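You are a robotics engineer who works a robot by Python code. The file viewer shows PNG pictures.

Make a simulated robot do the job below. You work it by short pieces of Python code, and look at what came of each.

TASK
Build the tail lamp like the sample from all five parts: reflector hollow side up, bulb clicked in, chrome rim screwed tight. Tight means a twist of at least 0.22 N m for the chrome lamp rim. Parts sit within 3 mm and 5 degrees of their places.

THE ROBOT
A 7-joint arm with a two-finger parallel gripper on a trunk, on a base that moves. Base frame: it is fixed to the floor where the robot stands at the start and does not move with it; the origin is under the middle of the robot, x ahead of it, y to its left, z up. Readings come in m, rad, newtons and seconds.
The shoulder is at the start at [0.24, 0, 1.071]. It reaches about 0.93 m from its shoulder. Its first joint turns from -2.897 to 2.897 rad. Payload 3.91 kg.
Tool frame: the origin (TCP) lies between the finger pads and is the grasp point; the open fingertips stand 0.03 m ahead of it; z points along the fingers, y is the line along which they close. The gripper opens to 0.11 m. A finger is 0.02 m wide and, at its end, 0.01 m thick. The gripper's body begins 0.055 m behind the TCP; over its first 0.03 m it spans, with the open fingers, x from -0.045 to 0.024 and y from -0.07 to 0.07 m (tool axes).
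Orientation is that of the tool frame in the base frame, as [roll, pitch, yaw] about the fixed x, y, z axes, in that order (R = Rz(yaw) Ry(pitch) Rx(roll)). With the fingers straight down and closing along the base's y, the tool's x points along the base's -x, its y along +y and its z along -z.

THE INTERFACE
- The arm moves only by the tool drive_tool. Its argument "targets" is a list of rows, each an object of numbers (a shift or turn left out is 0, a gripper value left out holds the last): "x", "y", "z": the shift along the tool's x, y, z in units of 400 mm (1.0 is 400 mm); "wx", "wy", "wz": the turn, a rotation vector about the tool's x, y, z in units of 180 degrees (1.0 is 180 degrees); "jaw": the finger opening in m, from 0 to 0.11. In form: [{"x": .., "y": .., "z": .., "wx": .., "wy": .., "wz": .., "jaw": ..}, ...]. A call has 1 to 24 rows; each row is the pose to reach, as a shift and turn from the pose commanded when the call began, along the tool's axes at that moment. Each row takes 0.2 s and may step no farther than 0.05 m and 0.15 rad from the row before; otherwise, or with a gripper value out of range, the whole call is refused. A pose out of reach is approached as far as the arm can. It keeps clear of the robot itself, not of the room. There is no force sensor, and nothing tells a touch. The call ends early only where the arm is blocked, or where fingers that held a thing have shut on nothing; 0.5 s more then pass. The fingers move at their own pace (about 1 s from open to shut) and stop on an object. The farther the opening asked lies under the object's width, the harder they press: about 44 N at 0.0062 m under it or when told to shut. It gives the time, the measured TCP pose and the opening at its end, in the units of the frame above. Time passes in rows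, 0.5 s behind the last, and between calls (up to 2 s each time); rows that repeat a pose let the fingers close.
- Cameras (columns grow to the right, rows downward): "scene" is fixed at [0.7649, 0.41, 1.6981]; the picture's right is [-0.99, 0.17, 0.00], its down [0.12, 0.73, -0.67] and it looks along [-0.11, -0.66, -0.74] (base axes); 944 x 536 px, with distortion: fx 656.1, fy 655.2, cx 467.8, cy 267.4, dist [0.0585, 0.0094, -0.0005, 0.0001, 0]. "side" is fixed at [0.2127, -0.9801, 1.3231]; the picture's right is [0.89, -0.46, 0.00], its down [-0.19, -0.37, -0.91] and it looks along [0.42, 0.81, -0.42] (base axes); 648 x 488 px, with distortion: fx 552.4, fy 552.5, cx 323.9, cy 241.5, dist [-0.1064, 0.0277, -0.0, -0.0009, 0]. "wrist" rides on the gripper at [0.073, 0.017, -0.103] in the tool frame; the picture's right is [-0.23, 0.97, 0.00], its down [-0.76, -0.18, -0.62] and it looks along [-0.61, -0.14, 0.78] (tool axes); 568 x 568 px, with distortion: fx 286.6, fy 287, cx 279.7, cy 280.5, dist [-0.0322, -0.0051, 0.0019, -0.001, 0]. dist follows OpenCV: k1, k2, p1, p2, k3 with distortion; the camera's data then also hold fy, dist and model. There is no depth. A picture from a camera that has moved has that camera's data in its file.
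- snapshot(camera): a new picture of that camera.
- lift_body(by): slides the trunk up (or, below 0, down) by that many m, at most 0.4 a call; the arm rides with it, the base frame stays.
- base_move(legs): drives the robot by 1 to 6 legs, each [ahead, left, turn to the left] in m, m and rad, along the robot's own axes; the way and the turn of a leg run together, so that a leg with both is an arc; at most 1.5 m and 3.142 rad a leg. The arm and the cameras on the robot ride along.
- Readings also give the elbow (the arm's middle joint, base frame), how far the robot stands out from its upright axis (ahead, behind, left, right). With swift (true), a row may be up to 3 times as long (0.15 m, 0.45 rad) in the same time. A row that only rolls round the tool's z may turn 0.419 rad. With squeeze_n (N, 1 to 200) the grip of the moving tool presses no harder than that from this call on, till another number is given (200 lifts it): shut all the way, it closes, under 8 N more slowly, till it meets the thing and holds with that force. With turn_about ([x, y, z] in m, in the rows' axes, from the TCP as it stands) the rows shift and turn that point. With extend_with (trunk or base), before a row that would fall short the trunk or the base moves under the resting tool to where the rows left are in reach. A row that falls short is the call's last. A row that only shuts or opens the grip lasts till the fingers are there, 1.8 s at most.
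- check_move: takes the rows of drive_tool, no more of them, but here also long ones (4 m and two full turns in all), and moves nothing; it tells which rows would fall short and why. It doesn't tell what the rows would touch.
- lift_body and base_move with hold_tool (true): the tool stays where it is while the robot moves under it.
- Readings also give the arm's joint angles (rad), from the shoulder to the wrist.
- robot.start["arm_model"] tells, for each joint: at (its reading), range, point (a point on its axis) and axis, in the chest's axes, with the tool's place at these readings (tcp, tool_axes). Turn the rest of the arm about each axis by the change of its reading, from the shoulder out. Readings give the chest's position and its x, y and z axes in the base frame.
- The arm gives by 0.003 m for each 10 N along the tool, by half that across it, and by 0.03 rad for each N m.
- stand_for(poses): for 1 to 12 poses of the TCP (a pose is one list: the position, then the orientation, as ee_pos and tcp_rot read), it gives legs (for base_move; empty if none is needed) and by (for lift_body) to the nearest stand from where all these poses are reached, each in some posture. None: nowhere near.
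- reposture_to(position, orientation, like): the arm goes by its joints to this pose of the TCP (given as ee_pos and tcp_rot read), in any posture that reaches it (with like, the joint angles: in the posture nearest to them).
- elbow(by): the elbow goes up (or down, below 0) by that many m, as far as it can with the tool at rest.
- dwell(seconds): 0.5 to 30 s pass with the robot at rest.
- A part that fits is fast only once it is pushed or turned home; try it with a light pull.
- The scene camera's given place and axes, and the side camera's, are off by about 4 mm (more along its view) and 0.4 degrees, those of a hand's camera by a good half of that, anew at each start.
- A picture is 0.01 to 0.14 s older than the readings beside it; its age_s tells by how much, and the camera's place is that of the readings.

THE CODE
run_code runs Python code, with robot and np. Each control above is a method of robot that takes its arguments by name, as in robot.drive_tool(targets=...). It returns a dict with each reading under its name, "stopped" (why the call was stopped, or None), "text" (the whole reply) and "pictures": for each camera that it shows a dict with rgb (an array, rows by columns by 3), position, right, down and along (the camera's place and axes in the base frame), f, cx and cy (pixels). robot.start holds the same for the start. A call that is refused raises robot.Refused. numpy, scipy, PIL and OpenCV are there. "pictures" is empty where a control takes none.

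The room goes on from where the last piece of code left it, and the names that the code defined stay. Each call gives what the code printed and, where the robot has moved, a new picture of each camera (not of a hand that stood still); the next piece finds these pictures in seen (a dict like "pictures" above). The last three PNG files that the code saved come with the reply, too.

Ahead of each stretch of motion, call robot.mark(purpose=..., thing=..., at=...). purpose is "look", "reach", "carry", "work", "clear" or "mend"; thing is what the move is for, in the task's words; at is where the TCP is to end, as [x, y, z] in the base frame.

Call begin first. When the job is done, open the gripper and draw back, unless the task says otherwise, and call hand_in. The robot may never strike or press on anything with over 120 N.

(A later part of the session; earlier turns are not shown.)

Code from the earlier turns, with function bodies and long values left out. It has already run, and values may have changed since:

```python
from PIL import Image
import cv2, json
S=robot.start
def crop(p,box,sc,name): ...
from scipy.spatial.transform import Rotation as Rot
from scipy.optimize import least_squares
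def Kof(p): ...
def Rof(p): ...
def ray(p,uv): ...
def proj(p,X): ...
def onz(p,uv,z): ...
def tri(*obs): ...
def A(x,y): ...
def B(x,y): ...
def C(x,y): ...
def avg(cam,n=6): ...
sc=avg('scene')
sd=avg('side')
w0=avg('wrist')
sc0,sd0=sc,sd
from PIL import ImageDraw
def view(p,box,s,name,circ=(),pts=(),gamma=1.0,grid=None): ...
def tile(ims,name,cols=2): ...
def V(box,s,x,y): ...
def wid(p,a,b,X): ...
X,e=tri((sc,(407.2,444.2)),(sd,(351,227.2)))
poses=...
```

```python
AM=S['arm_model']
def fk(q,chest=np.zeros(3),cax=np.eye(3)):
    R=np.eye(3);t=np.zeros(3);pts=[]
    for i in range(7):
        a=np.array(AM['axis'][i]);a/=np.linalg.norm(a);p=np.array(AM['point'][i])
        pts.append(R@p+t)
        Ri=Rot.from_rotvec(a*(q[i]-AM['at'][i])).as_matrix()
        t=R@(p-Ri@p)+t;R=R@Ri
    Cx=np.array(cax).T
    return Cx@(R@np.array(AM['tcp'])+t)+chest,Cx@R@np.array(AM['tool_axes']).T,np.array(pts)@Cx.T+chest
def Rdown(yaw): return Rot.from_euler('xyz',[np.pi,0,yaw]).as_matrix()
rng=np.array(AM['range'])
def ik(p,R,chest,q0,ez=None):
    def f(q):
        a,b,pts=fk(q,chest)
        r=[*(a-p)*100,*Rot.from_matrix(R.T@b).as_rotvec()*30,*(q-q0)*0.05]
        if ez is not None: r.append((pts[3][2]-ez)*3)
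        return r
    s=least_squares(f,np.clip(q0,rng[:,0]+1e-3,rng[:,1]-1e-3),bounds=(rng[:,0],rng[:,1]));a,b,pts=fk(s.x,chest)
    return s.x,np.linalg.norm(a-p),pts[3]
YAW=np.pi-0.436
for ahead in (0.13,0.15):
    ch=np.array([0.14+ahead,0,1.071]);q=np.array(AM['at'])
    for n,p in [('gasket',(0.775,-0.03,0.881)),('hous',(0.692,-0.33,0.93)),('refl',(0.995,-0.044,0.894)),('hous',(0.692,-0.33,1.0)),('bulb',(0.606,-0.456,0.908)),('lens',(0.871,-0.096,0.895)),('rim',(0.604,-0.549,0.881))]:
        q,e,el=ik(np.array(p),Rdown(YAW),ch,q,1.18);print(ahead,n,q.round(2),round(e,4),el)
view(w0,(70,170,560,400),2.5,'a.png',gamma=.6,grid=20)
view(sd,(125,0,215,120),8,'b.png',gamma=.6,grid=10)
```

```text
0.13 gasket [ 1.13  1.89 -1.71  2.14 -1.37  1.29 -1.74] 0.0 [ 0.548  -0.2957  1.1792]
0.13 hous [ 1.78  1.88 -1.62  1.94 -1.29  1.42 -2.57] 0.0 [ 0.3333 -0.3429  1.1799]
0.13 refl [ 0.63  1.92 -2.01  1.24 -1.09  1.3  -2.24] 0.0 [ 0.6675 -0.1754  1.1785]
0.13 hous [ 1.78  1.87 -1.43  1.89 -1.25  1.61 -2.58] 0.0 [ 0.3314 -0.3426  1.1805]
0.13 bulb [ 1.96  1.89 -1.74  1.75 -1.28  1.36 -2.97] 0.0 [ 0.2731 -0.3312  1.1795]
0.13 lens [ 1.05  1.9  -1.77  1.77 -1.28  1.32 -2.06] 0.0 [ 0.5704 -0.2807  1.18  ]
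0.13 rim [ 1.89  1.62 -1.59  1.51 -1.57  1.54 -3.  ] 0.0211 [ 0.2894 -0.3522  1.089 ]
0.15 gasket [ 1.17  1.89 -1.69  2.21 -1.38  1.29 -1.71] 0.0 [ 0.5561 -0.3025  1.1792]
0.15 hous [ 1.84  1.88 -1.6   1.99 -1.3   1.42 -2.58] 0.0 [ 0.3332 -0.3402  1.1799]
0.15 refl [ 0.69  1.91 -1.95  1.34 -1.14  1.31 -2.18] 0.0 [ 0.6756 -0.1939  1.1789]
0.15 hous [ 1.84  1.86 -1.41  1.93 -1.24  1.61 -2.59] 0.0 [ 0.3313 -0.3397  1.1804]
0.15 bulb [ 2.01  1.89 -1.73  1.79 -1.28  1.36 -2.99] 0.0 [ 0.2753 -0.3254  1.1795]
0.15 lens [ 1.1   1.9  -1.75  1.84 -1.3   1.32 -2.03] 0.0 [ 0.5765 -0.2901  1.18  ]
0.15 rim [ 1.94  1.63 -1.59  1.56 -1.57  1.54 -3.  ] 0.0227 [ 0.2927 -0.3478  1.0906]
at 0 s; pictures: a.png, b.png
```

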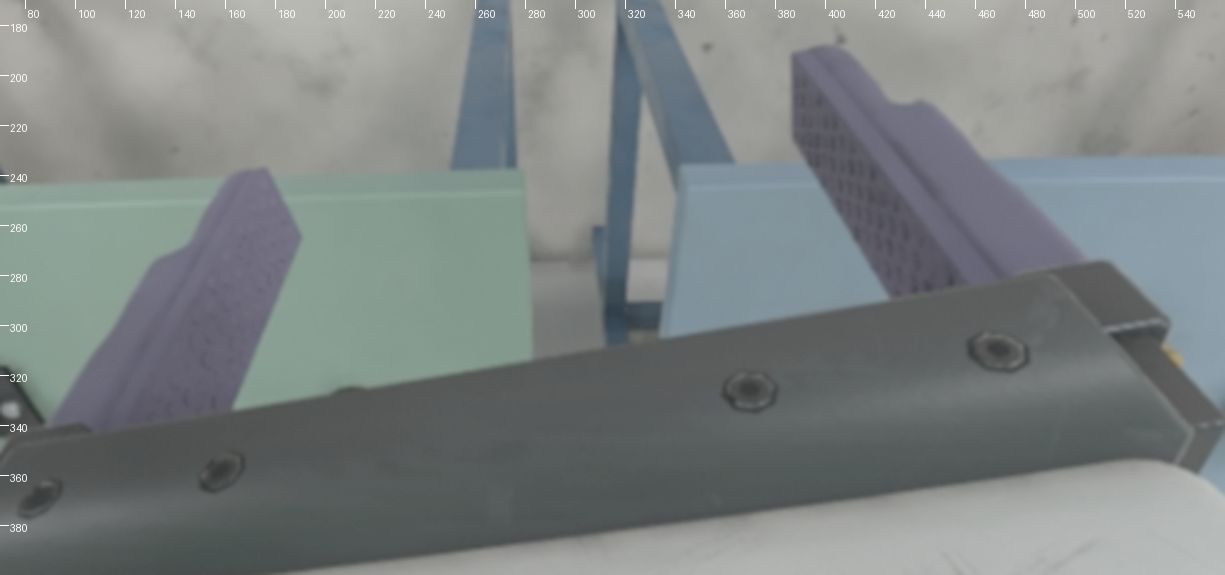

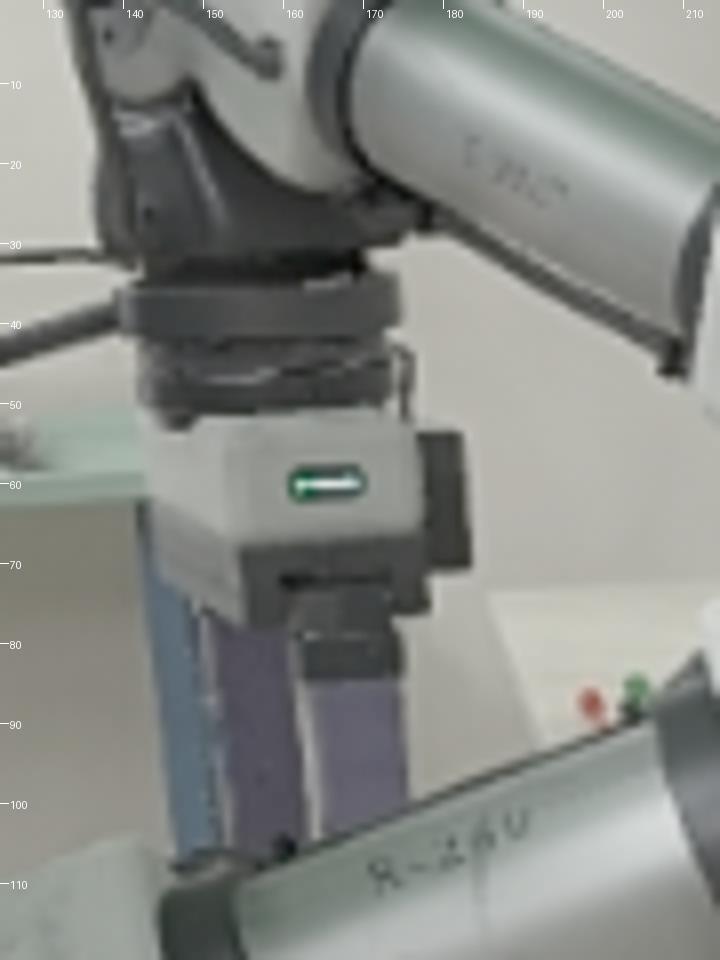

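```python
def Rt(r): return Rot.from_euler('xyz',r['tcp_rot']).as_matrix()
R0=Rt(S);p0=np.array(S['ee_pos'])
tc=R0.T@(w0['position']-p0);Rc=R0.T@Rof(w0);print(tc,Rc.T)
def camtool(p,tc=tc,Rc=Rc):
    q=dict(p);q['position']=tc;q['right'],q['down'],q['along']=Rc.T;return q
wt=camtool(w0)
cs=np.array([[.01,-.055,.03],[-.01,-.055,.03],[.01,.055,.03],[-.01,.055,.03],[.01,-.055,0],[-.01,-.055,0],[.01,.055,0],[-.01,.055,0]])
print(proj(wt,cs))
tile([view(wt,(120,225,210,335),8,None,pts=cs,gamma=.6,grid=10),view(wt,(375,180,465,290),8,None,pts=cs,gamma=.6,grid=10)],'a.png')
```

```text
[ 0.0738  0.0177 -0.1027] [[-0.2284  0.9736  0.0016]
 [-0.7601 -0.1773 -0.6252]
 [-0.6084 -0.144   0.7805]]
[[175.1613 240.2593]
 [190.5845 269.4892]
 [385.4903 195.3937]
 [385.8346 231.1561]
 [156.2107 274.3692]
 [175.8258 305.5704]
 [407.1645 224.7742]
 [405.3973 264.48  ]]
at 0 s; pictures: a.png
```

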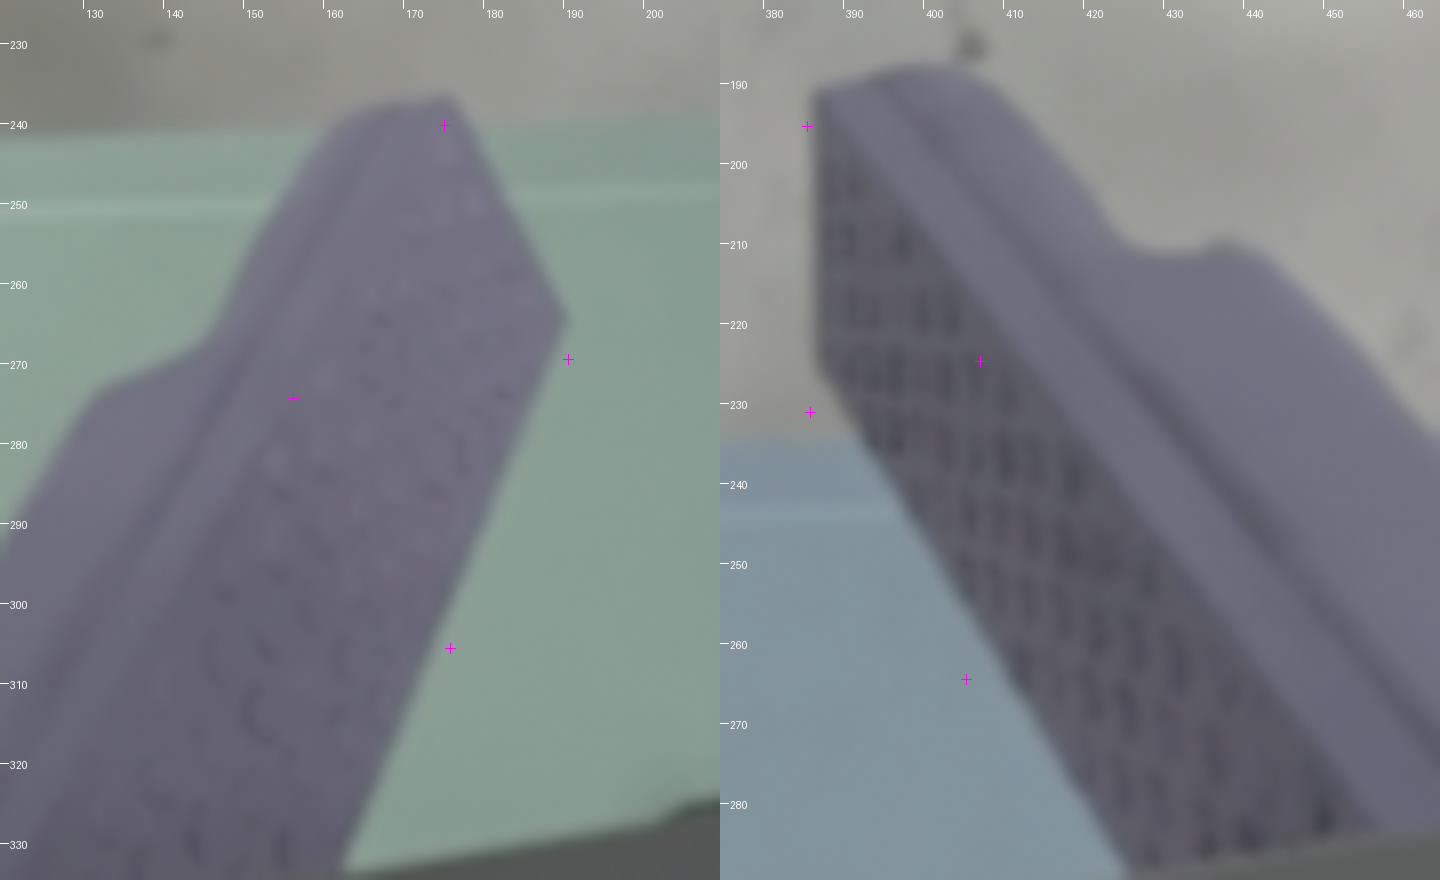

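```python
from scipy.spatial.transform import Slerp
YAW=np.pi-0.65
LOG=[]
class G: pass
def status(r):
    print('t',r['clock'],'stopped',r['stopped'],'ee',r['ee_pos'],'rot',r['tcp_rot'],'gap',r['finger_gap'],'\n q',r['joint angles'],'elbow',r['elbow'],'chest',r['chest position'])
    print(' cmd',G.p,'err mm',((np.array(r['ee_pos'])-G.p)*1000).round(1),'rot err',Rot.from_matrix(Rt(r)@G.R.T).as_rotvec())
def rows_for(poses,jaws=None):
    rows=[]
    for i,(p,R) in enumerate(poses):
        d=G.R.T@(p-G.p)/0.4;w=Rot.from_matrix(G.R.T@R).as_rotvec()/np.pi
        row=dict(x=float(d[0]),y=float(d[1]),z=float(d[2]),wx=float(w[0]),wy=float(w[1]),wz=float(w[2]))
        if jaws is not None and jaws[i] is not None: row['jaw']=float(jaws[i])
        rows.append(row)
    return rows
def path(wps,R1=None,step=0.042,rad=0.04,nmin=2,rstep=0.13):
    pts=[G.p.copy()]+[np.array(w,float) for w in wps];c=[pts[0]]
    for i in range(1,len(pts)-1):
        a,b,d=pts[i-1],pts[i],pts[i+1]
        ra=min(rad,np.linalg.norm(a-b)*.5);rb=min(rad,np.linalg.norm(d-b)*.5)
        s=b+(a-b)/np.linalg.norm(a-b)*ra;e=b+(d-b)/np.linalg.norm(d-b)*rb
        for t in np.linspace(0,1,12): c.append((1-t)**2*s+2*t*(1-t)*b+t*t*e)
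    c.append(pts[-1]);c=np.array(c);L=np.r_[0,np.cumsum(np.linalg.norm(np.diff(c,axis=0),axis=1))]
    R1=G.R if R1 is None else R1
    w=Rot.from_matrix(G.R.T@R1).as_rotvec()
    tt=np.linspace(0,1,401);v=np.minimum(1,np.minimum(tt,1-tt)/.25+.12);s=np.cumsum(v);s=(s-s[0])/(s[-1]-s[0]);k=np.diff(s).max()*400
    n=max(nmin,int(np.ceil(max(L[-1]/step,np.linalg.norm(w)/rstep)*k)))
    u=np.interp(np.arange(1,n+1)/n,tt,s)
    return [(np.array([np.interp(x*L[-1],L,c[:,j]) for j in range(3)]),G.R@Rot.from_rotvec(w*x).as_matrix()) for x in u]
def run(poses,jaws=None,**kw):
    r=robot.drive_tool(targets=rows_for(poses,jaws),**kw)
    G.p,G.R=poses[-1][0].copy(),poses[-1][1].copy();G.r=r
    LOG.append((G.p.copy(),G.R.copy(),{k:v for k,v in r.items() if k!='pictures'}));status(r)
    if r['stopped']: print(r['text'])
    return r
def go(wps,R1=None,jaw=None,step=0.042,rad=0.04,nmin=2,**kw):
    ps=path(wps,R1,step,rad,nmin);return run(ps,[jaw]*len(ps),**kw)
SH={}
def shot(name,cams=('wrist','side','scene'),n=4):
    SH[name]=dict(cmd=(G.p.copy(),G.R.copy()),r={k:v for k,v in G.r.items() if k!='pictures'},**{c:avg(c,n) for c in cams})
    w=SH[name]['wrist'];R=Rt(G.r);print('mount',R.T@(w['position']-np.array(G.r['ee_pos'])))
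    return SH[name]
SH['start']=dict(cmd=(p0,R0),r=S,wrist=w0,side=sd0,scene=sc0)
robot.mark(purpose='reach',thing='gasket',at=[0.775,-0.030,0.881])
r=robot.base_move(legs=[[0.14,0,0]]);print(r['text'])
G.p=np.array(r['ee_pos']);G.R=Rt(r);G.r=r
if not r['stopped']:
    shot('base')
    ps=path([[0.775,-0.030,0.99],[0.775,-0.030,0.935]],Rdown(YAW),rad=.05)
    c=robot.check_move(targets=rows_for(ps));print(len(ps),c['text'])
    run(ps,[0.085]*len(ps));shot('g_hover')
```

```text
clock: 1.6
ee_pos: [0.5849, 0.1842, 1.1125]
tcp_rot: [3.14, -0.001, -3.139]
finger_gap: 0.1099
joint angles: [0.466, 1.817, -0.873, 2.264, -0.904, 1.901, -1.14]
elbow: [0.6976, -0.1297, 1.1822]
trunk travel left (down, up): [-0.586, 0.096]
robot x, y, heading: [0.1371, 0.0038, -0.002]
stands out: [0.636, 0.34, 0.34, 0.34]
chest position: [0.2797, 0.0011, 1.0716]
chest axes: [[1.0, 0.0014, -0.0005], [-0.0014, 1.0, 0.0], [0.0005, 0.0, 1.0]]
mount [ 0.0739  0.0176 -0.1041]
11 every row is in reach
t 4.3 stopped None ee [0.7741, -0.0296, 0.9357] rot [3.141, 0.0, 2.489] gap 0.0852 
 q [1.168, 1.702, -1.442, 2.161, -1.393, 1.604, -1.484] elbow [0.553, -0.3118, 1.1222] chest [0.2797, 0.0001, 1.0694]
 cmd [ 0.775 -0.03   0.935] err mm [-0.9  0.4  0.7] rot err [ 0.0005 -0.0004 -0.0026]
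mount [ 0.0735  0.0173 -0.1025]
at 4 s; pictures: scene, wrist, side
```

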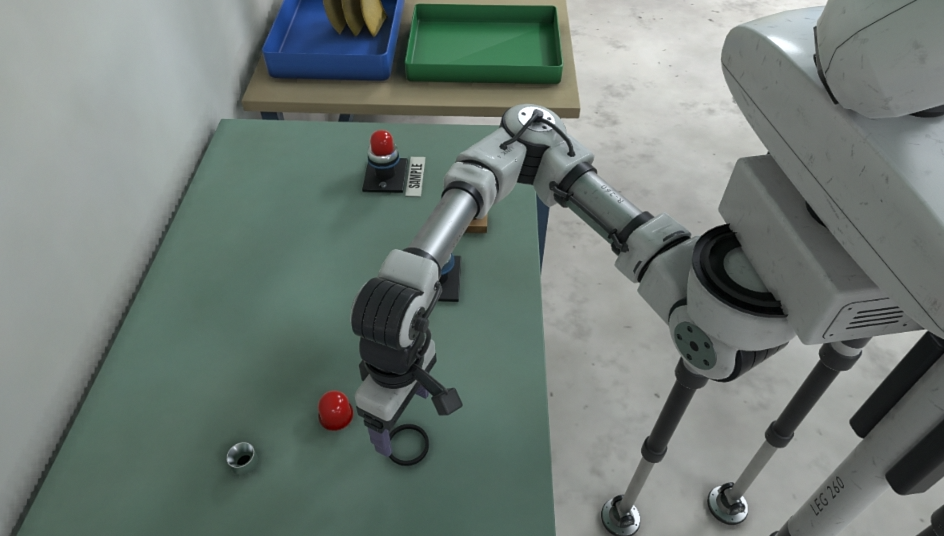

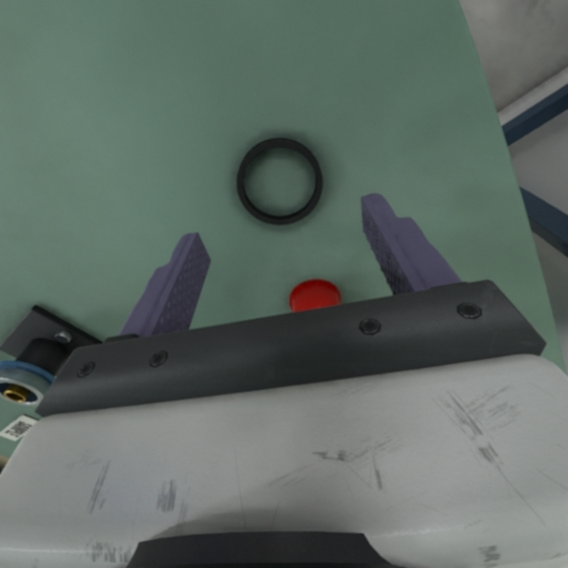

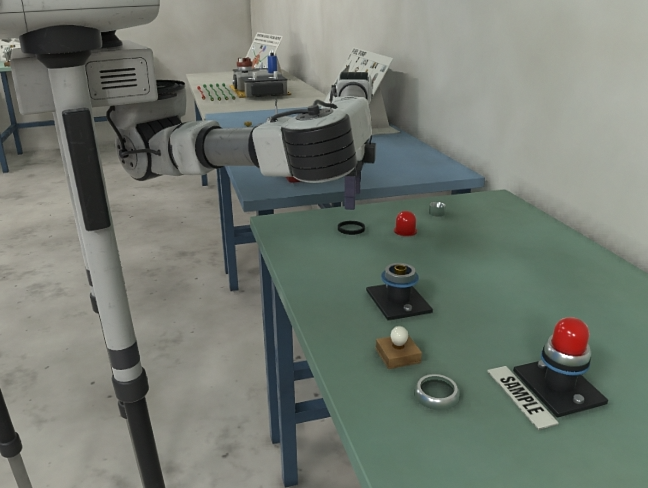

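```python
s=SH['g_hover']
def fcorners(gap,p=np.zeros(3),R=np.eye(3),tip=.03):
    return np.array([[x,y,tip] for y in(-gap/2,gap/2,-gap/2-.01,gap/2+.01) for x in(.01,-.01)])@R.T+p
fc=fcorners(.085,*s['cmd'])
cc=[(.7746,-.0301,.856,.0295),(.7746,-.0301,.85,.0295,(0,255,255))]
view(s['wrist'],(170,120,400,280),6,'a.png',circ=cc,pts=fc,gamma=.55,grid=10)
tile([view(s['side'],(325,185,380,245),14,None,circ=cc,pts=fc,gamma=.6,grid=10),view(s['scene'],(360,375,445,475),8.4,None,circ=cc,pts=fc,gamma=.6,grid=10)],'b.png')
tile([view(s['wrist'],(0,295,110,445),6,None,gamma=.6,grid=10),view(SH['base']['wrist'],(0,130,330,430),3,None,gamma=.6,grid=20)],'c.png')
```

```text
at 4 s; pictures: a.png, b.png, c.png
```

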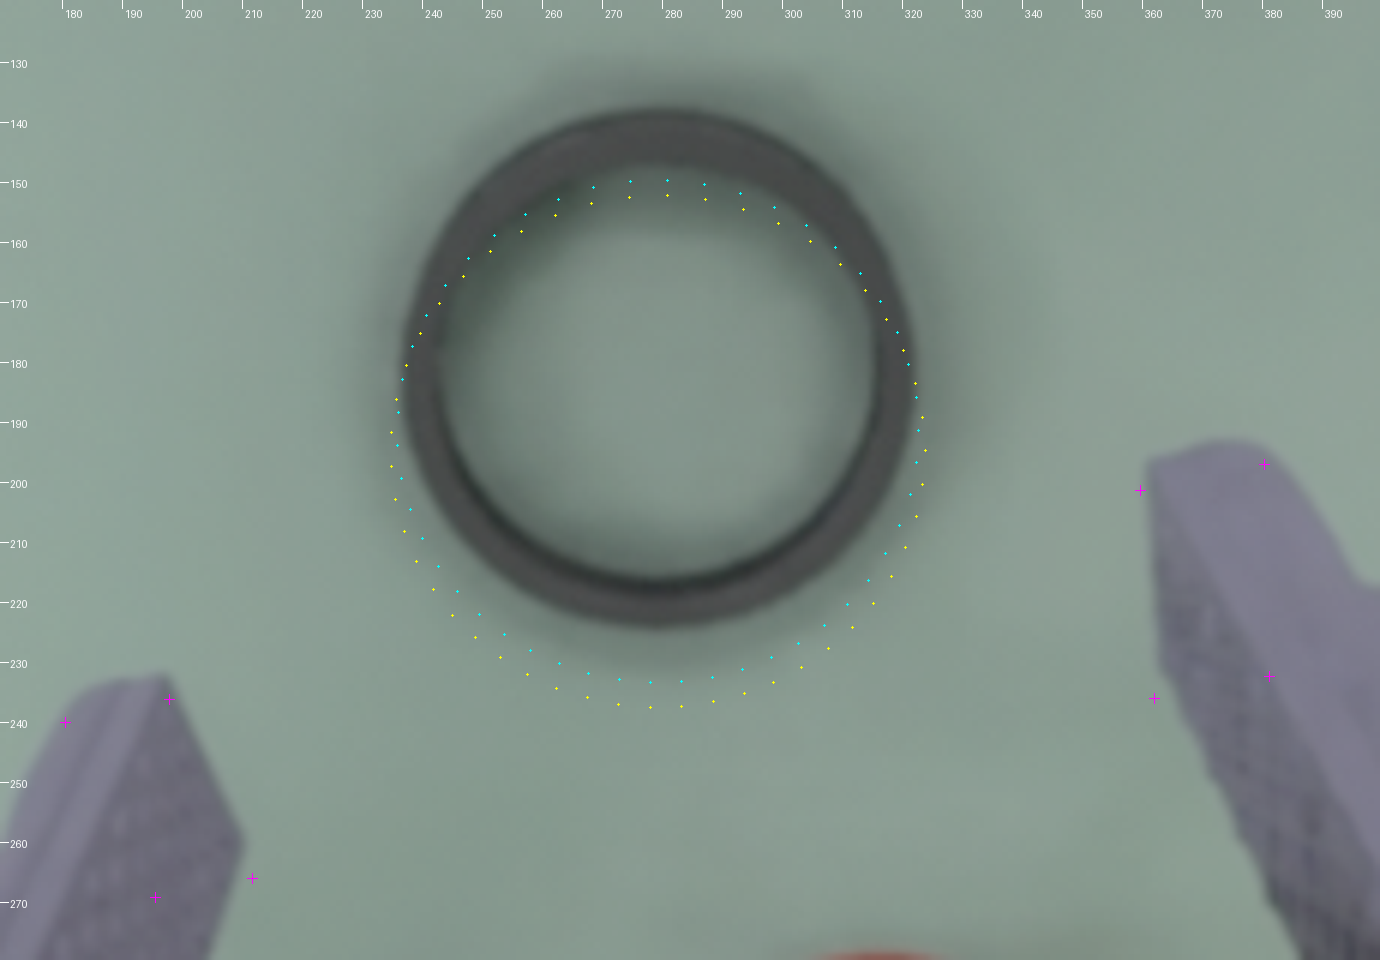

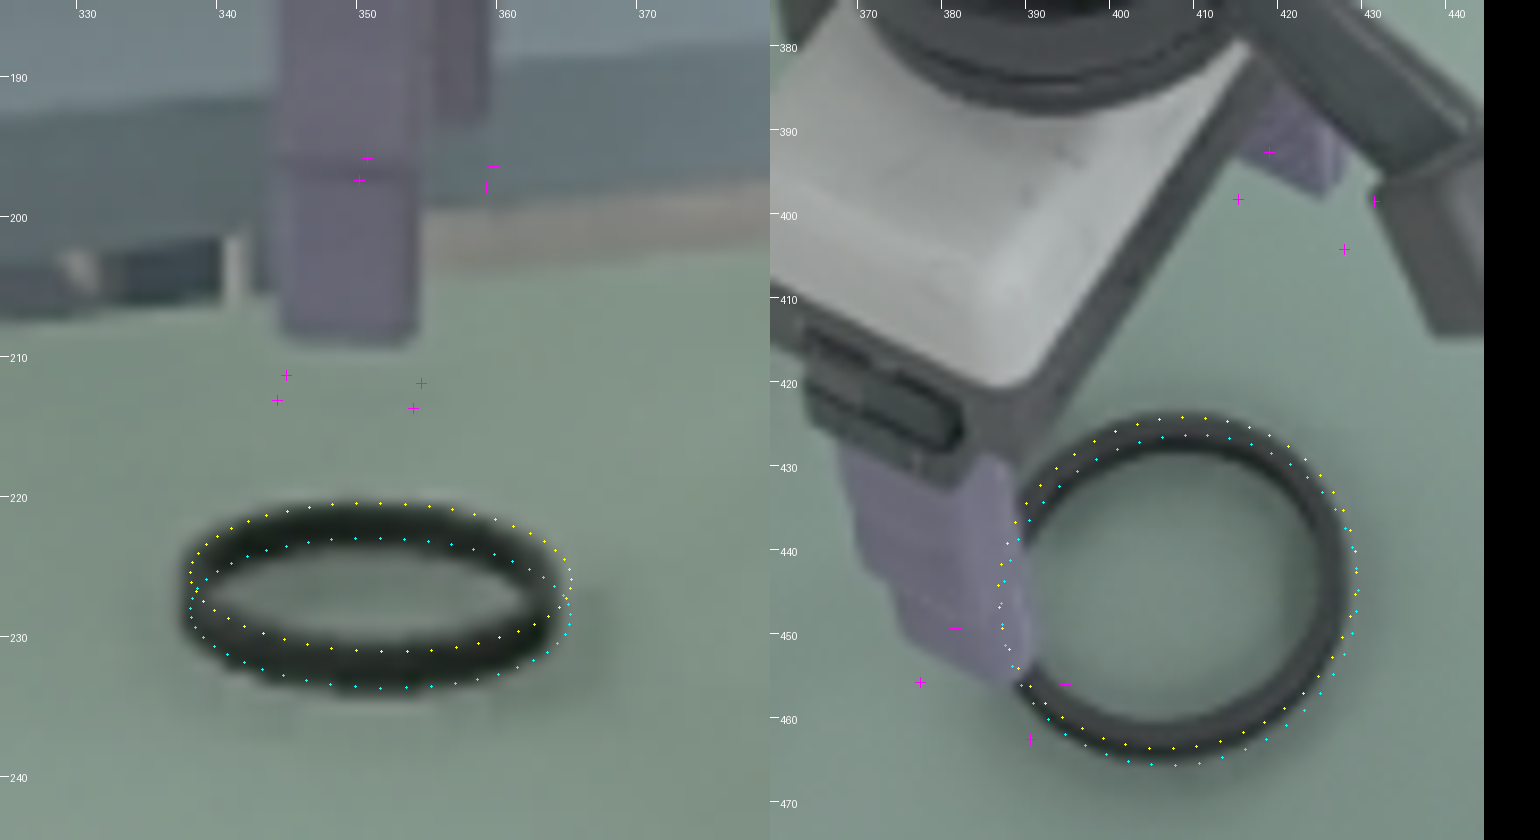

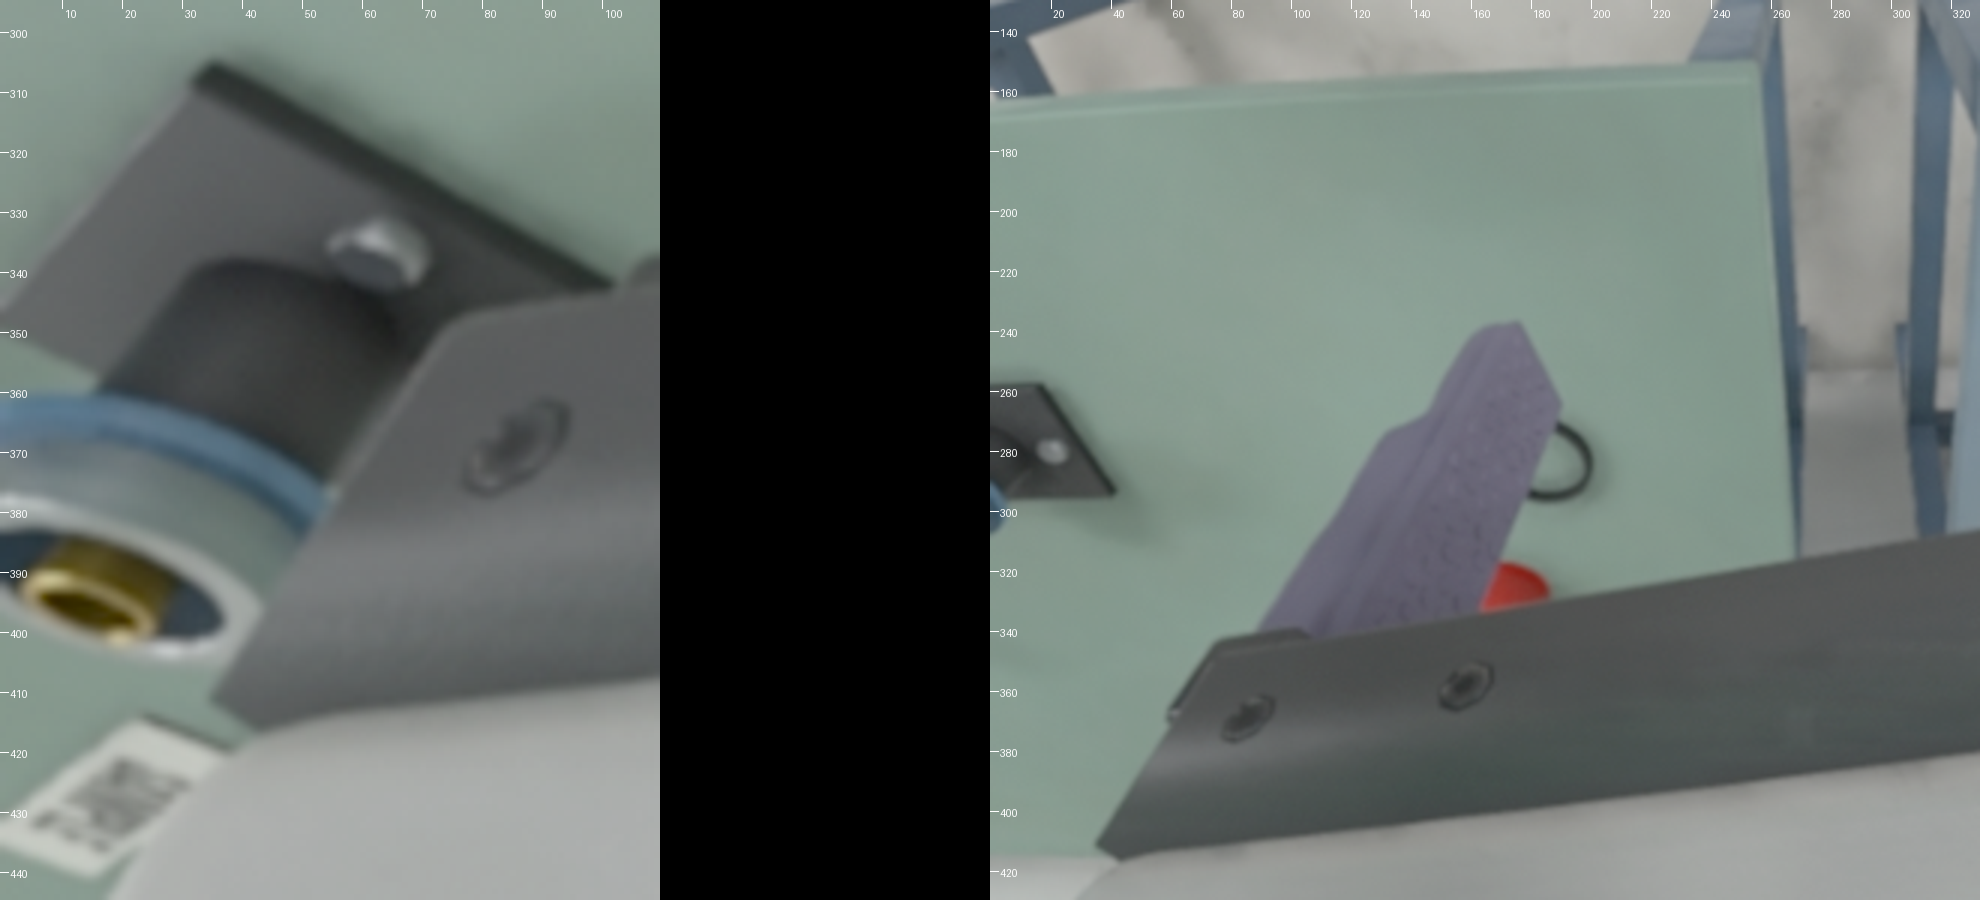

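```python
from scipy.ndimage import map_coordinates, gaussian_filter1d
TC0=np.array([0.0733,0.0173,-0.103])
def Rread(s): return Rt(s['r'])
RC0=Rot.from_matrix([Rread(s).T@Rof(s['wrist']) for s in SH.values()]).mean().as_matrix()
# nominal mount has right_z = 0 and looks at the tool axis
az=np.arctan2(-RC0[1,2],-RC0[0,2]);el=np.arccos(RC0[2,2]);print(az,el,np.arctan2(TC0[1],TC0[0]))
al=np.array([-np.sin(el)*np.cos(az),-np.sin(el)*np.sin(az),np.cos(el)]);ri=np.array([-np.sin(az),np.cos(az),0]);RC0=np.c_[ri,np.cross(al,ri),al]
PR={};VAL={};OBS={}
def par(n,m,sg): PR[n]=(np.atleast_1d(np.array(m,float)),np.atleast_1d(np.array(sg,float)));VAL[n]=PR[n][0].copy()
par('scene',np.zeros(6),[.005]*3+[.007]*3);par('side',np.zeros(6),[.005]*3+[.007]*3);par('mount',np.zeros(6),[.0025]*3+[.004]*3)
TP={}
def addshot(n):
    s=SH[n];w=s['wrist'];R2=Rof(w)@RC0.T;R=Rot.from_matrix([Rread(s),R2]).mean().as_matrix()
    p=(np.array(s['r']['ee_pos'])+w['position']-R2@TC0)/2
    TP[n]=(p,R);par('T'+n,np.zeros(6),[.0004]*3+[.001]*3)
for n in SH: addshot(n)
def tool(v,n):
    p,R=TP[n];d=v['T'+n];return p+d[:3],cv2.Rodrigues(d[3:])[0]@R
RF={c:Rof(SH['start'][c]) for c in('scene','side')}
def campose(v,c,n):
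    if c=='wrist':
        p,R=tool(v,n);m=v['mount'];return p+R@(TC0+m[:3]),R@cv2.Rodrigues(m[3:])[0]@RC0
    return SH['start'][c]['position']+v[c][:3],cv2.Rodrigues(v[c][3:])[0]@RF[c]
def cam(c,n,v=None):
    p,R=campose(v or VAL,c,n);q=dict(SH[n][c]);q['position']=p;q['right'],q['down'],q['along']=R.T;return q
def pj(v,c,n,X):
    p,R=campose(v,c,n);I=SH['start'][c];Y=(np.atleast_2d(X)-p)@R;x=Y[:,0]/Y[:,2];y=Y[:,1]/Y[:,2];k1,k2,p1,p2,_=I['dist'];r2=x*x+y*y;f=1+k1*r2+k2*r2*r2
    return np.c_[(x*f+2*p1*x*y+p2*(r2+2*x*x))*I['f']+I['cx'],(y*f+p1*(r2+2*y*y)+2*p2*x*y)*I['fy']+I['cy']]
def optt(key,c,n,fn,uv,sg=.5):
    if isinstance(fn,str): fn=(lambda k:lambda v:v[k])(fn)
    OBS[(key,c,n)]=lambda v:(pj(v,c,n,fn(v))[0]-uv)/sg
def circ3(cr,th): return np.c_[cr[0]+cr[3]*np.cos(th),cr[1]+cr[3]*np.sin(th),cr[2]+0*th]
def edges(img,uv,nr,w,pol=0):
    t=np.arange(-w-2,w+2.01,.125);out=[];ok=[]
    for a,b in zip(uv,nr):
        xy=a[None]+t[:,None]*b[None]
        pr=np.array([map_coordinates(img[...,k],[xy[:,1],xy[:,0]],order=1,mode='nearest') for k in range(3)])
        g=gaussian_filter1d(pr,5,order=1,axis=1)*8
        m=np.linalg.norm(g,axis=0) if np.isscalar(pol) and pol==0 else (np.array(pol)*np.ones(3))@g/np.linalg.norm(np.array(pol)*np.ones(3))
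        m=np.where(np.abs(t)<=w,m,-1);i=m.argmax()
        out.append(a+t[i]*b);ok.append(m[i]>3 and abs(t[i])<w-.2 and 1<a[0]<img.shape[1]-2 and 1<a[1]<img.shape[0]-2)
    return np.array(out),np.array(ok)
EP={}
def ocirc(key,c,n,fn,arcs,w=2,pol=0,sg=.3,N=40):
    # arcs in degrees; 0 = side of the circle nearest to the camera
    cr=fn(VAL);p,_=campose(VAL,c,n);a0=np.arctan2(p[1]-cr[1],p[0]-cr[0])
    th=np.concatenate([np.radians(np.linspace(a,b,max(3,int((b-a)/360*N)))) for a,b in arcs])+a0
    uv=pj(VAL,c,n,circ3(cr,th));tg=pj(VAL,c,n,circ3(cr,th+.01))-uv;nr=np.c_[tg[:,1],-tg[:,0]];nr/=np.linalg.norm(nr,axis=1)[:,None]
    ce=pj(VAL,c,n,np.array(cr[:3]));nr*=np.sign(((uv-ce)*nr).sum(1))[:,None]
    e,ok=edges(SH[n][c]['rgb'].astype(float),uv,nr,w,pol);th,e,nr=th[ok],e[ok],nr[ok]
    k=sg*max(1,np.sqrt(len(th)/6));EP[(key,c,n)]=e
    if len(th): OBS[(key,c,n)]=lambda v:((pj(v,c,n,circ3(fn(v),th))-e)*nr).sum(1)/k
    else: OBS.pop((key,c,n),None);print('no edges',key,c,n)
SD={}
def solve(show=(),free=None,keys=None):
    ks=list(free or PR);ix=np.cumsum([0]+[len(PR[k][0]) for k in ks]);m=np.concatenate([PR[k][0] for k in ks]);sg=np.concatenate([PR[k][1]*np.ones(len(PR[k][0])) for k in ks])
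    un=lambda x:{**VAL,**{k:(m+x*sg)[ix[i]:ix[i+1]] for i,k in enumerate(ks)}}
    ob=[OBS[k] for k in (keys or OBS)]
    def f(x):
        v=un(x);r=np.concatenate([o(v) for o in ob]);return np.r_[np.sign(r)*np.sqrt(8*(np.sqrt(1+r*r/4)-1)),x]
    s=least_squares(f,(np.concatenate([VAL[k] for k in ks])-m)/sg,diff_step=None,max_nfev=25);VAL.update(un(s.x))
    sd_=np.sqrt(np.diag(np.linalg.inv(s.jac.T@s.jac)))*sg
    for i,k in enumerate(ks): SD[k]=sd_[ix[i]:ix[i+1]]
    for k in show: print(k,VAL[k],'+-mm',(SD[k]*1000).round(2))
    print('bad:',[(k,round(float(np.sqrt(np.mean(OBS[k](VAL)**2))),1)) for k in (keys or OBS) if np.sqrt(np.mean(OBS[k](VAL)**2))>1.2])
def vw(c,n,box,s,name=None,gamma=.6,circ=(),pts=(),ep=True,grid=10):
    im=view(cam(c,n),box,s,None,circ,pts,gamma,grid);d=ImageDraw.Draw(im)
    if ep:
        for (k,c2,n2),e in EP.items():
            if c2==c and n2==n and (k,c2,n2) in OBS:
                for u,v in e: u=(u-box[0]+.5)*s-.5;v=(v-box[1]+.5)*s-.5;d.ellipse((u-1.5,v-1.5,u+1.5,v+1.5),fill=(255,0,0))
    if name: im.save(name)
    return im
par('zt',.845,.02);par('fing',[.0095,.03,0],[.0005,.0004,.0004])  # half width, tip, pad offset
def fpt(n,sx,sy,gap,out=0):
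    def f(v):
        p,R=tool(v,n);return p+R@np.array([sx*v['fing'][0],sy*(gap/2+v['fing'][2]+out),v['fing'][1]])
    return f
for (sx,sy),uv in zip([(1,-1),(-1,-1),(1,1),(-1,1)],[(176.3,236.3),(190.7,264.4),(386.1,190.5),(386.5,225.0)]): optt(f'f{sx}{sy}','wrist','start',fpt('start',sx,sy,.11),uv,.4)
for (sx,sy),uv in zip([(1,-1),(-1,-1),(1,1),(-1,1)],[(197.4,231.4),(210.6,260.2),(360.4,196.2),(362.7,230.0)]): optt(f'f{sx}{sy}','wrist','g_hover',fpt('g_hover',sx,sy,.0851),uv,.4)
optt('fn','side','g_hover',fpt('g_hover',0,-1,.0851,.008),(349.2,209.3),.4)
optt('ff','side','g_hover',fpt('g_hover',-1,1,.0851),(359.2,193.7),.5)
optt('fa','scene','g_hover',fpt('g_hover',1,-1,.0851),(425.8,398.6),.5)
optt('fb','scene','g_hover',fpt('g_hover',0,1,.0851,.008),(381.8,453.8),.8)
# plate: centre = housing axis
par('H',[.69,-.33],.02);par('plate',[.04,.05,.005,-.2],[.003,.003,.002,.05])
def plate(sx,sy,top=1):
    def f(v):
        a,b,h,y=v['plate'];return np.array([v['H'][0]+sx*a*np.cos(y)-sy*b*np.sin(y),v['H'][1]+sx*a*np.sin(y)+sy*b*np.cos(y),v['zt'][0]+h*top])
    return f
for k,uv in {(-1,1):(458.3,298.8),(-1,-1):(460.3,255.3),(1,-1):(415.6,254.6),(1,1):(410.8,297.8)}.items(): optt(f'pl{k}','scene','start',plate(*k),uv)
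for k,uv in {(-1,1):(365.3,287.0),(-1,-1):(387.3,316.8),(1,-1):(432.7,308.6)}.items(): optt(f'pl{k}','side','start',plate(*k),uv)
optt('pl1','wrist','g_hover',plate(-1,1,0),(35,304.3),.7);optt('pl2','wrist','g_hover',plate(-1,1,1),(31.3,308.7),.7)
optt('pl1','wrist','start',plate(-1,1,0),(72.6,315.6),.7);optt('pl2','wrist','start',plate(-1,-1,1),(23,318.6),.7)
optt('pl1','wrist','base',plate(-1,1,0),(17.2,257),.8);optt('pl2','wrist','base',plate(1,1,1),(40.8,295.2),.8)
par('neck',[.058,.0248,.018],[.003,.001,.001]);par('sock',[.062,.010,.0075],[.003,.001,.001])
HC=lambda v,h:np.array([v['H'][0],v['H'][1],v['zt'][0]+h])
for c,n,uv in[('scene','start',(435.4,255.2)),('side','start',(399.8,269.5)),('wrist','start',(40.3,353.4))]: optt('neckc',c,n,lambda v:HC(v,v['neck'][0]),uv,.4)
for c,n,uv in[('scene','start',(435.3,253.2)),('side','start',(399.9,267.1)),('wrist','g_hover',(14.3,396))]: optt('sockc',c,n,lambda v:HC(v,v['sock'][0]),uv,.4 if c!='wrist' else .8)
par('bulb',[.606,-.456,.875],.02);optt('b','scene','start','bulb',(473.5,209.4),.3);optt('b','side','start','bulb',(398.8,335.5),.3)
par('rim',[.604,-.549,.855],.02);optt('r','scene','start','rim',(466.4,185.3),.4);optt('r','side','start','rim',(437.1,386.5),.4)
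par('refl',[.995,-.044,.865],.02);optt('rf','scene','start','refl',(240,454.6),.3);optt('rf','side','start','refl',(436.6,204.5),.4)
for i,(a,b) in enumerate([(A(404,433),B(550,522)),(A(328,430),B(625,504)),(A(429,235),B(754,756)),(A(353,234),B(834,735))]):
    par(f'lab{i}',tri((sc0,a),(sd0,b))[0][:2],.02);fn=(lambda k:lambda v:np.r_[v[k],v['zt'][0]+.001])(f'lab{i}')
    optt(f'lab{i}','scene','start',fn,a,.6);optt(f'lab{i}','side','start',fn,b,.6)
par('gas',[.768,-.025],.02);par('gasd',[.0295,.025,.006],.002)
GC=lambda o,top:(lambda v:(v['gas'][0],v['gas'][1],v['zt'][0]+top*v['gasd'][2],v['gasd'][0 if o else 1]))
gm=lambda v:np.r_[v['gas'],v['zt'][0]+v['gasd'][2]/2]
optt('g','scene','start',gm,(407,444.3),1);optt('g','side','start',gm,(350.9,227.3),1);optt('g','wrist','g_hover',gm,(279.5,182.5),1.5)
solve(['zt','gas','H','mount'])
for it in range(2):
    for c,n in[('scene','start'),('side','start'),('wrist','g_hover')]:
        ocirc('go0',c,n,GC(1,0),[(-75,75)],2,1);ocirc('go1',c,n,GC(1,1),[(100,260)],2,1)
        ocirc('gi1',c,n,GC(0,1),[(-60,60)],1.5,-1);ocirc('gi0',c,n,GC(0,0),[(120,240)],1.5,-1)
    solve(['zt','gas','gasd','H','neck','sock','mount','scene','side','fing','plate','bulb','rim','refl'] if it else [])
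vw('wrist','g_hover',(220,120,340,240),7,'a.png',circ=[GC(o,t)(VAL) for o in(0,1) for t in(0,1)])
```

```text
0.23093524651299896 0.6752580986931168 0.23177492163179667
zt [0.8401] +-mm [1.11]
gas [ 0.7722 -0.0275] +-mm [0.96 1.01]
H [ 0.69   -0.3295] +-mm [0.79 1.14]
mount [-0.0005 -0.0002 -0.0022  0.0014 -0.0026  0.0002] +-mm [0.52 0.34 0.85 1.92 2.8  1.41]
bad: []
bad: []
zt [0.84] +-mm [0.84]
gas [ 0.7726 -0.0281] +-mm [0.48 0.46]
gasd [0.0299 0.0253 0.0063] +-mm [0.12 0.11 0.3 ]
H [ 0.6901 -0.3291] +-mm [0.77 1.08]
neck [0.0587 0.0248 0.018 ] +-mm [0.62 1.   1.  ]
sock [0.0633 0.01   0.0075] +-mm [0.58 1.   1.  ]
mount [-0.0002 -0.0004 -0.0025 -0.     -0.0036 -0.0001] +-mm [0.47 0.3  0.75 1.63 2.63 1.35]
scene [-0.0011  0.0026 -0.0042  0.0032  0.0029 -0.0005] +-mm [3.14 2.1  3.34 2.66 3.49 2.09]
side [-0.0002 -0.0001 -0.0043 -0.0017  0.0044 -0.0007] +-mm [2.9  3.22 3.13 1.99 3.68 2.2 ]
fing [0.0096 0.03   0.0006] +-mm [0.09 0.39 0.22]
plate [ 0.0395  0.0496  0.0059 -0.196 ] +-mm [0.31 0.43 0.46 5.75]
bulb [ 0.6036 -0.4546  0.8736] +-mm [1.13 1.58 0.99]
rim [ 0.6012 -0.5481  0.8512] +-mm [1.36 1.85 1.11]
refl [ 0.9946 -0.0422  0.861 ] +-mm [1.   0.97 1.35]
bad: []
at 4 s; pictures: a.png
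```

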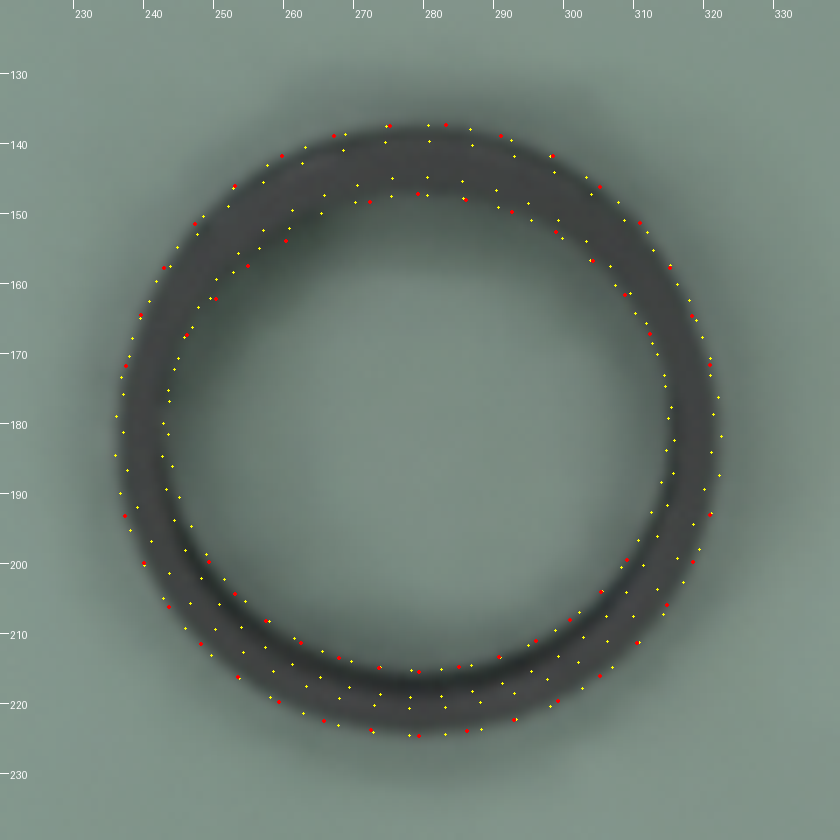

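```python
def offs(names):
    d=np.mean([tool(VAL,n)[0]-SH[n]['cmd'][0] for n in names],0);w=np.mean([Rot.from_matrix(tool(VAL,n)[1]@SH[n]['cmd'][1].T).as_rotvec() for n in names],0);return d,w
d,w=offs(['base','g_hover']);print(d,w)
go([np.array([.7726,-.0281,.8715])-d],jaw=.075,step=.025)
shot('g_down');addshot('g_down')
n='g_down'
fc=fcorners(.075+.0012,*tool(VAL,n))
cc=[GC(o,t)(VAL) for o in(0,1) for t in(0,1)]
vw('wrist',n,(180,160,390,300),6,'a.png',circ=cc,pts=fc)
tile([vw('side',n,(325,195,380,255),14,circ=cc[2:],pts=fc),vw('scene',n,(360,395,445,495),8.4,circ=cc[2:],pts=fc)],'b.png')
```

```text
[-0.0007  0.0003  0.0005] [ 0.0002 -0.0003 -0.0009]
t 5.5 stopped None ee [0.7734, -0.0261, 0.8778] rot [-3.131, 0.006, 2.49] gap 0.075 
 q [1.157, 1.641, -1.576, 2.182, -1.522, 1.538, -1.464] elbow [0.5552, -0.3142, 1.0978] chest [0.2787, 0.0014, 1.0712]
 cmd [ 0.7733 -0.0284  0.871 ] err mm [0.1 2.3 6.8] rot err [-0.0121  0.0016 -0.0016]
mount [ 0.0717  0.0154 -0.1028]
at 5 s; pictures: scene, wrist, side, a.png, b.png
```

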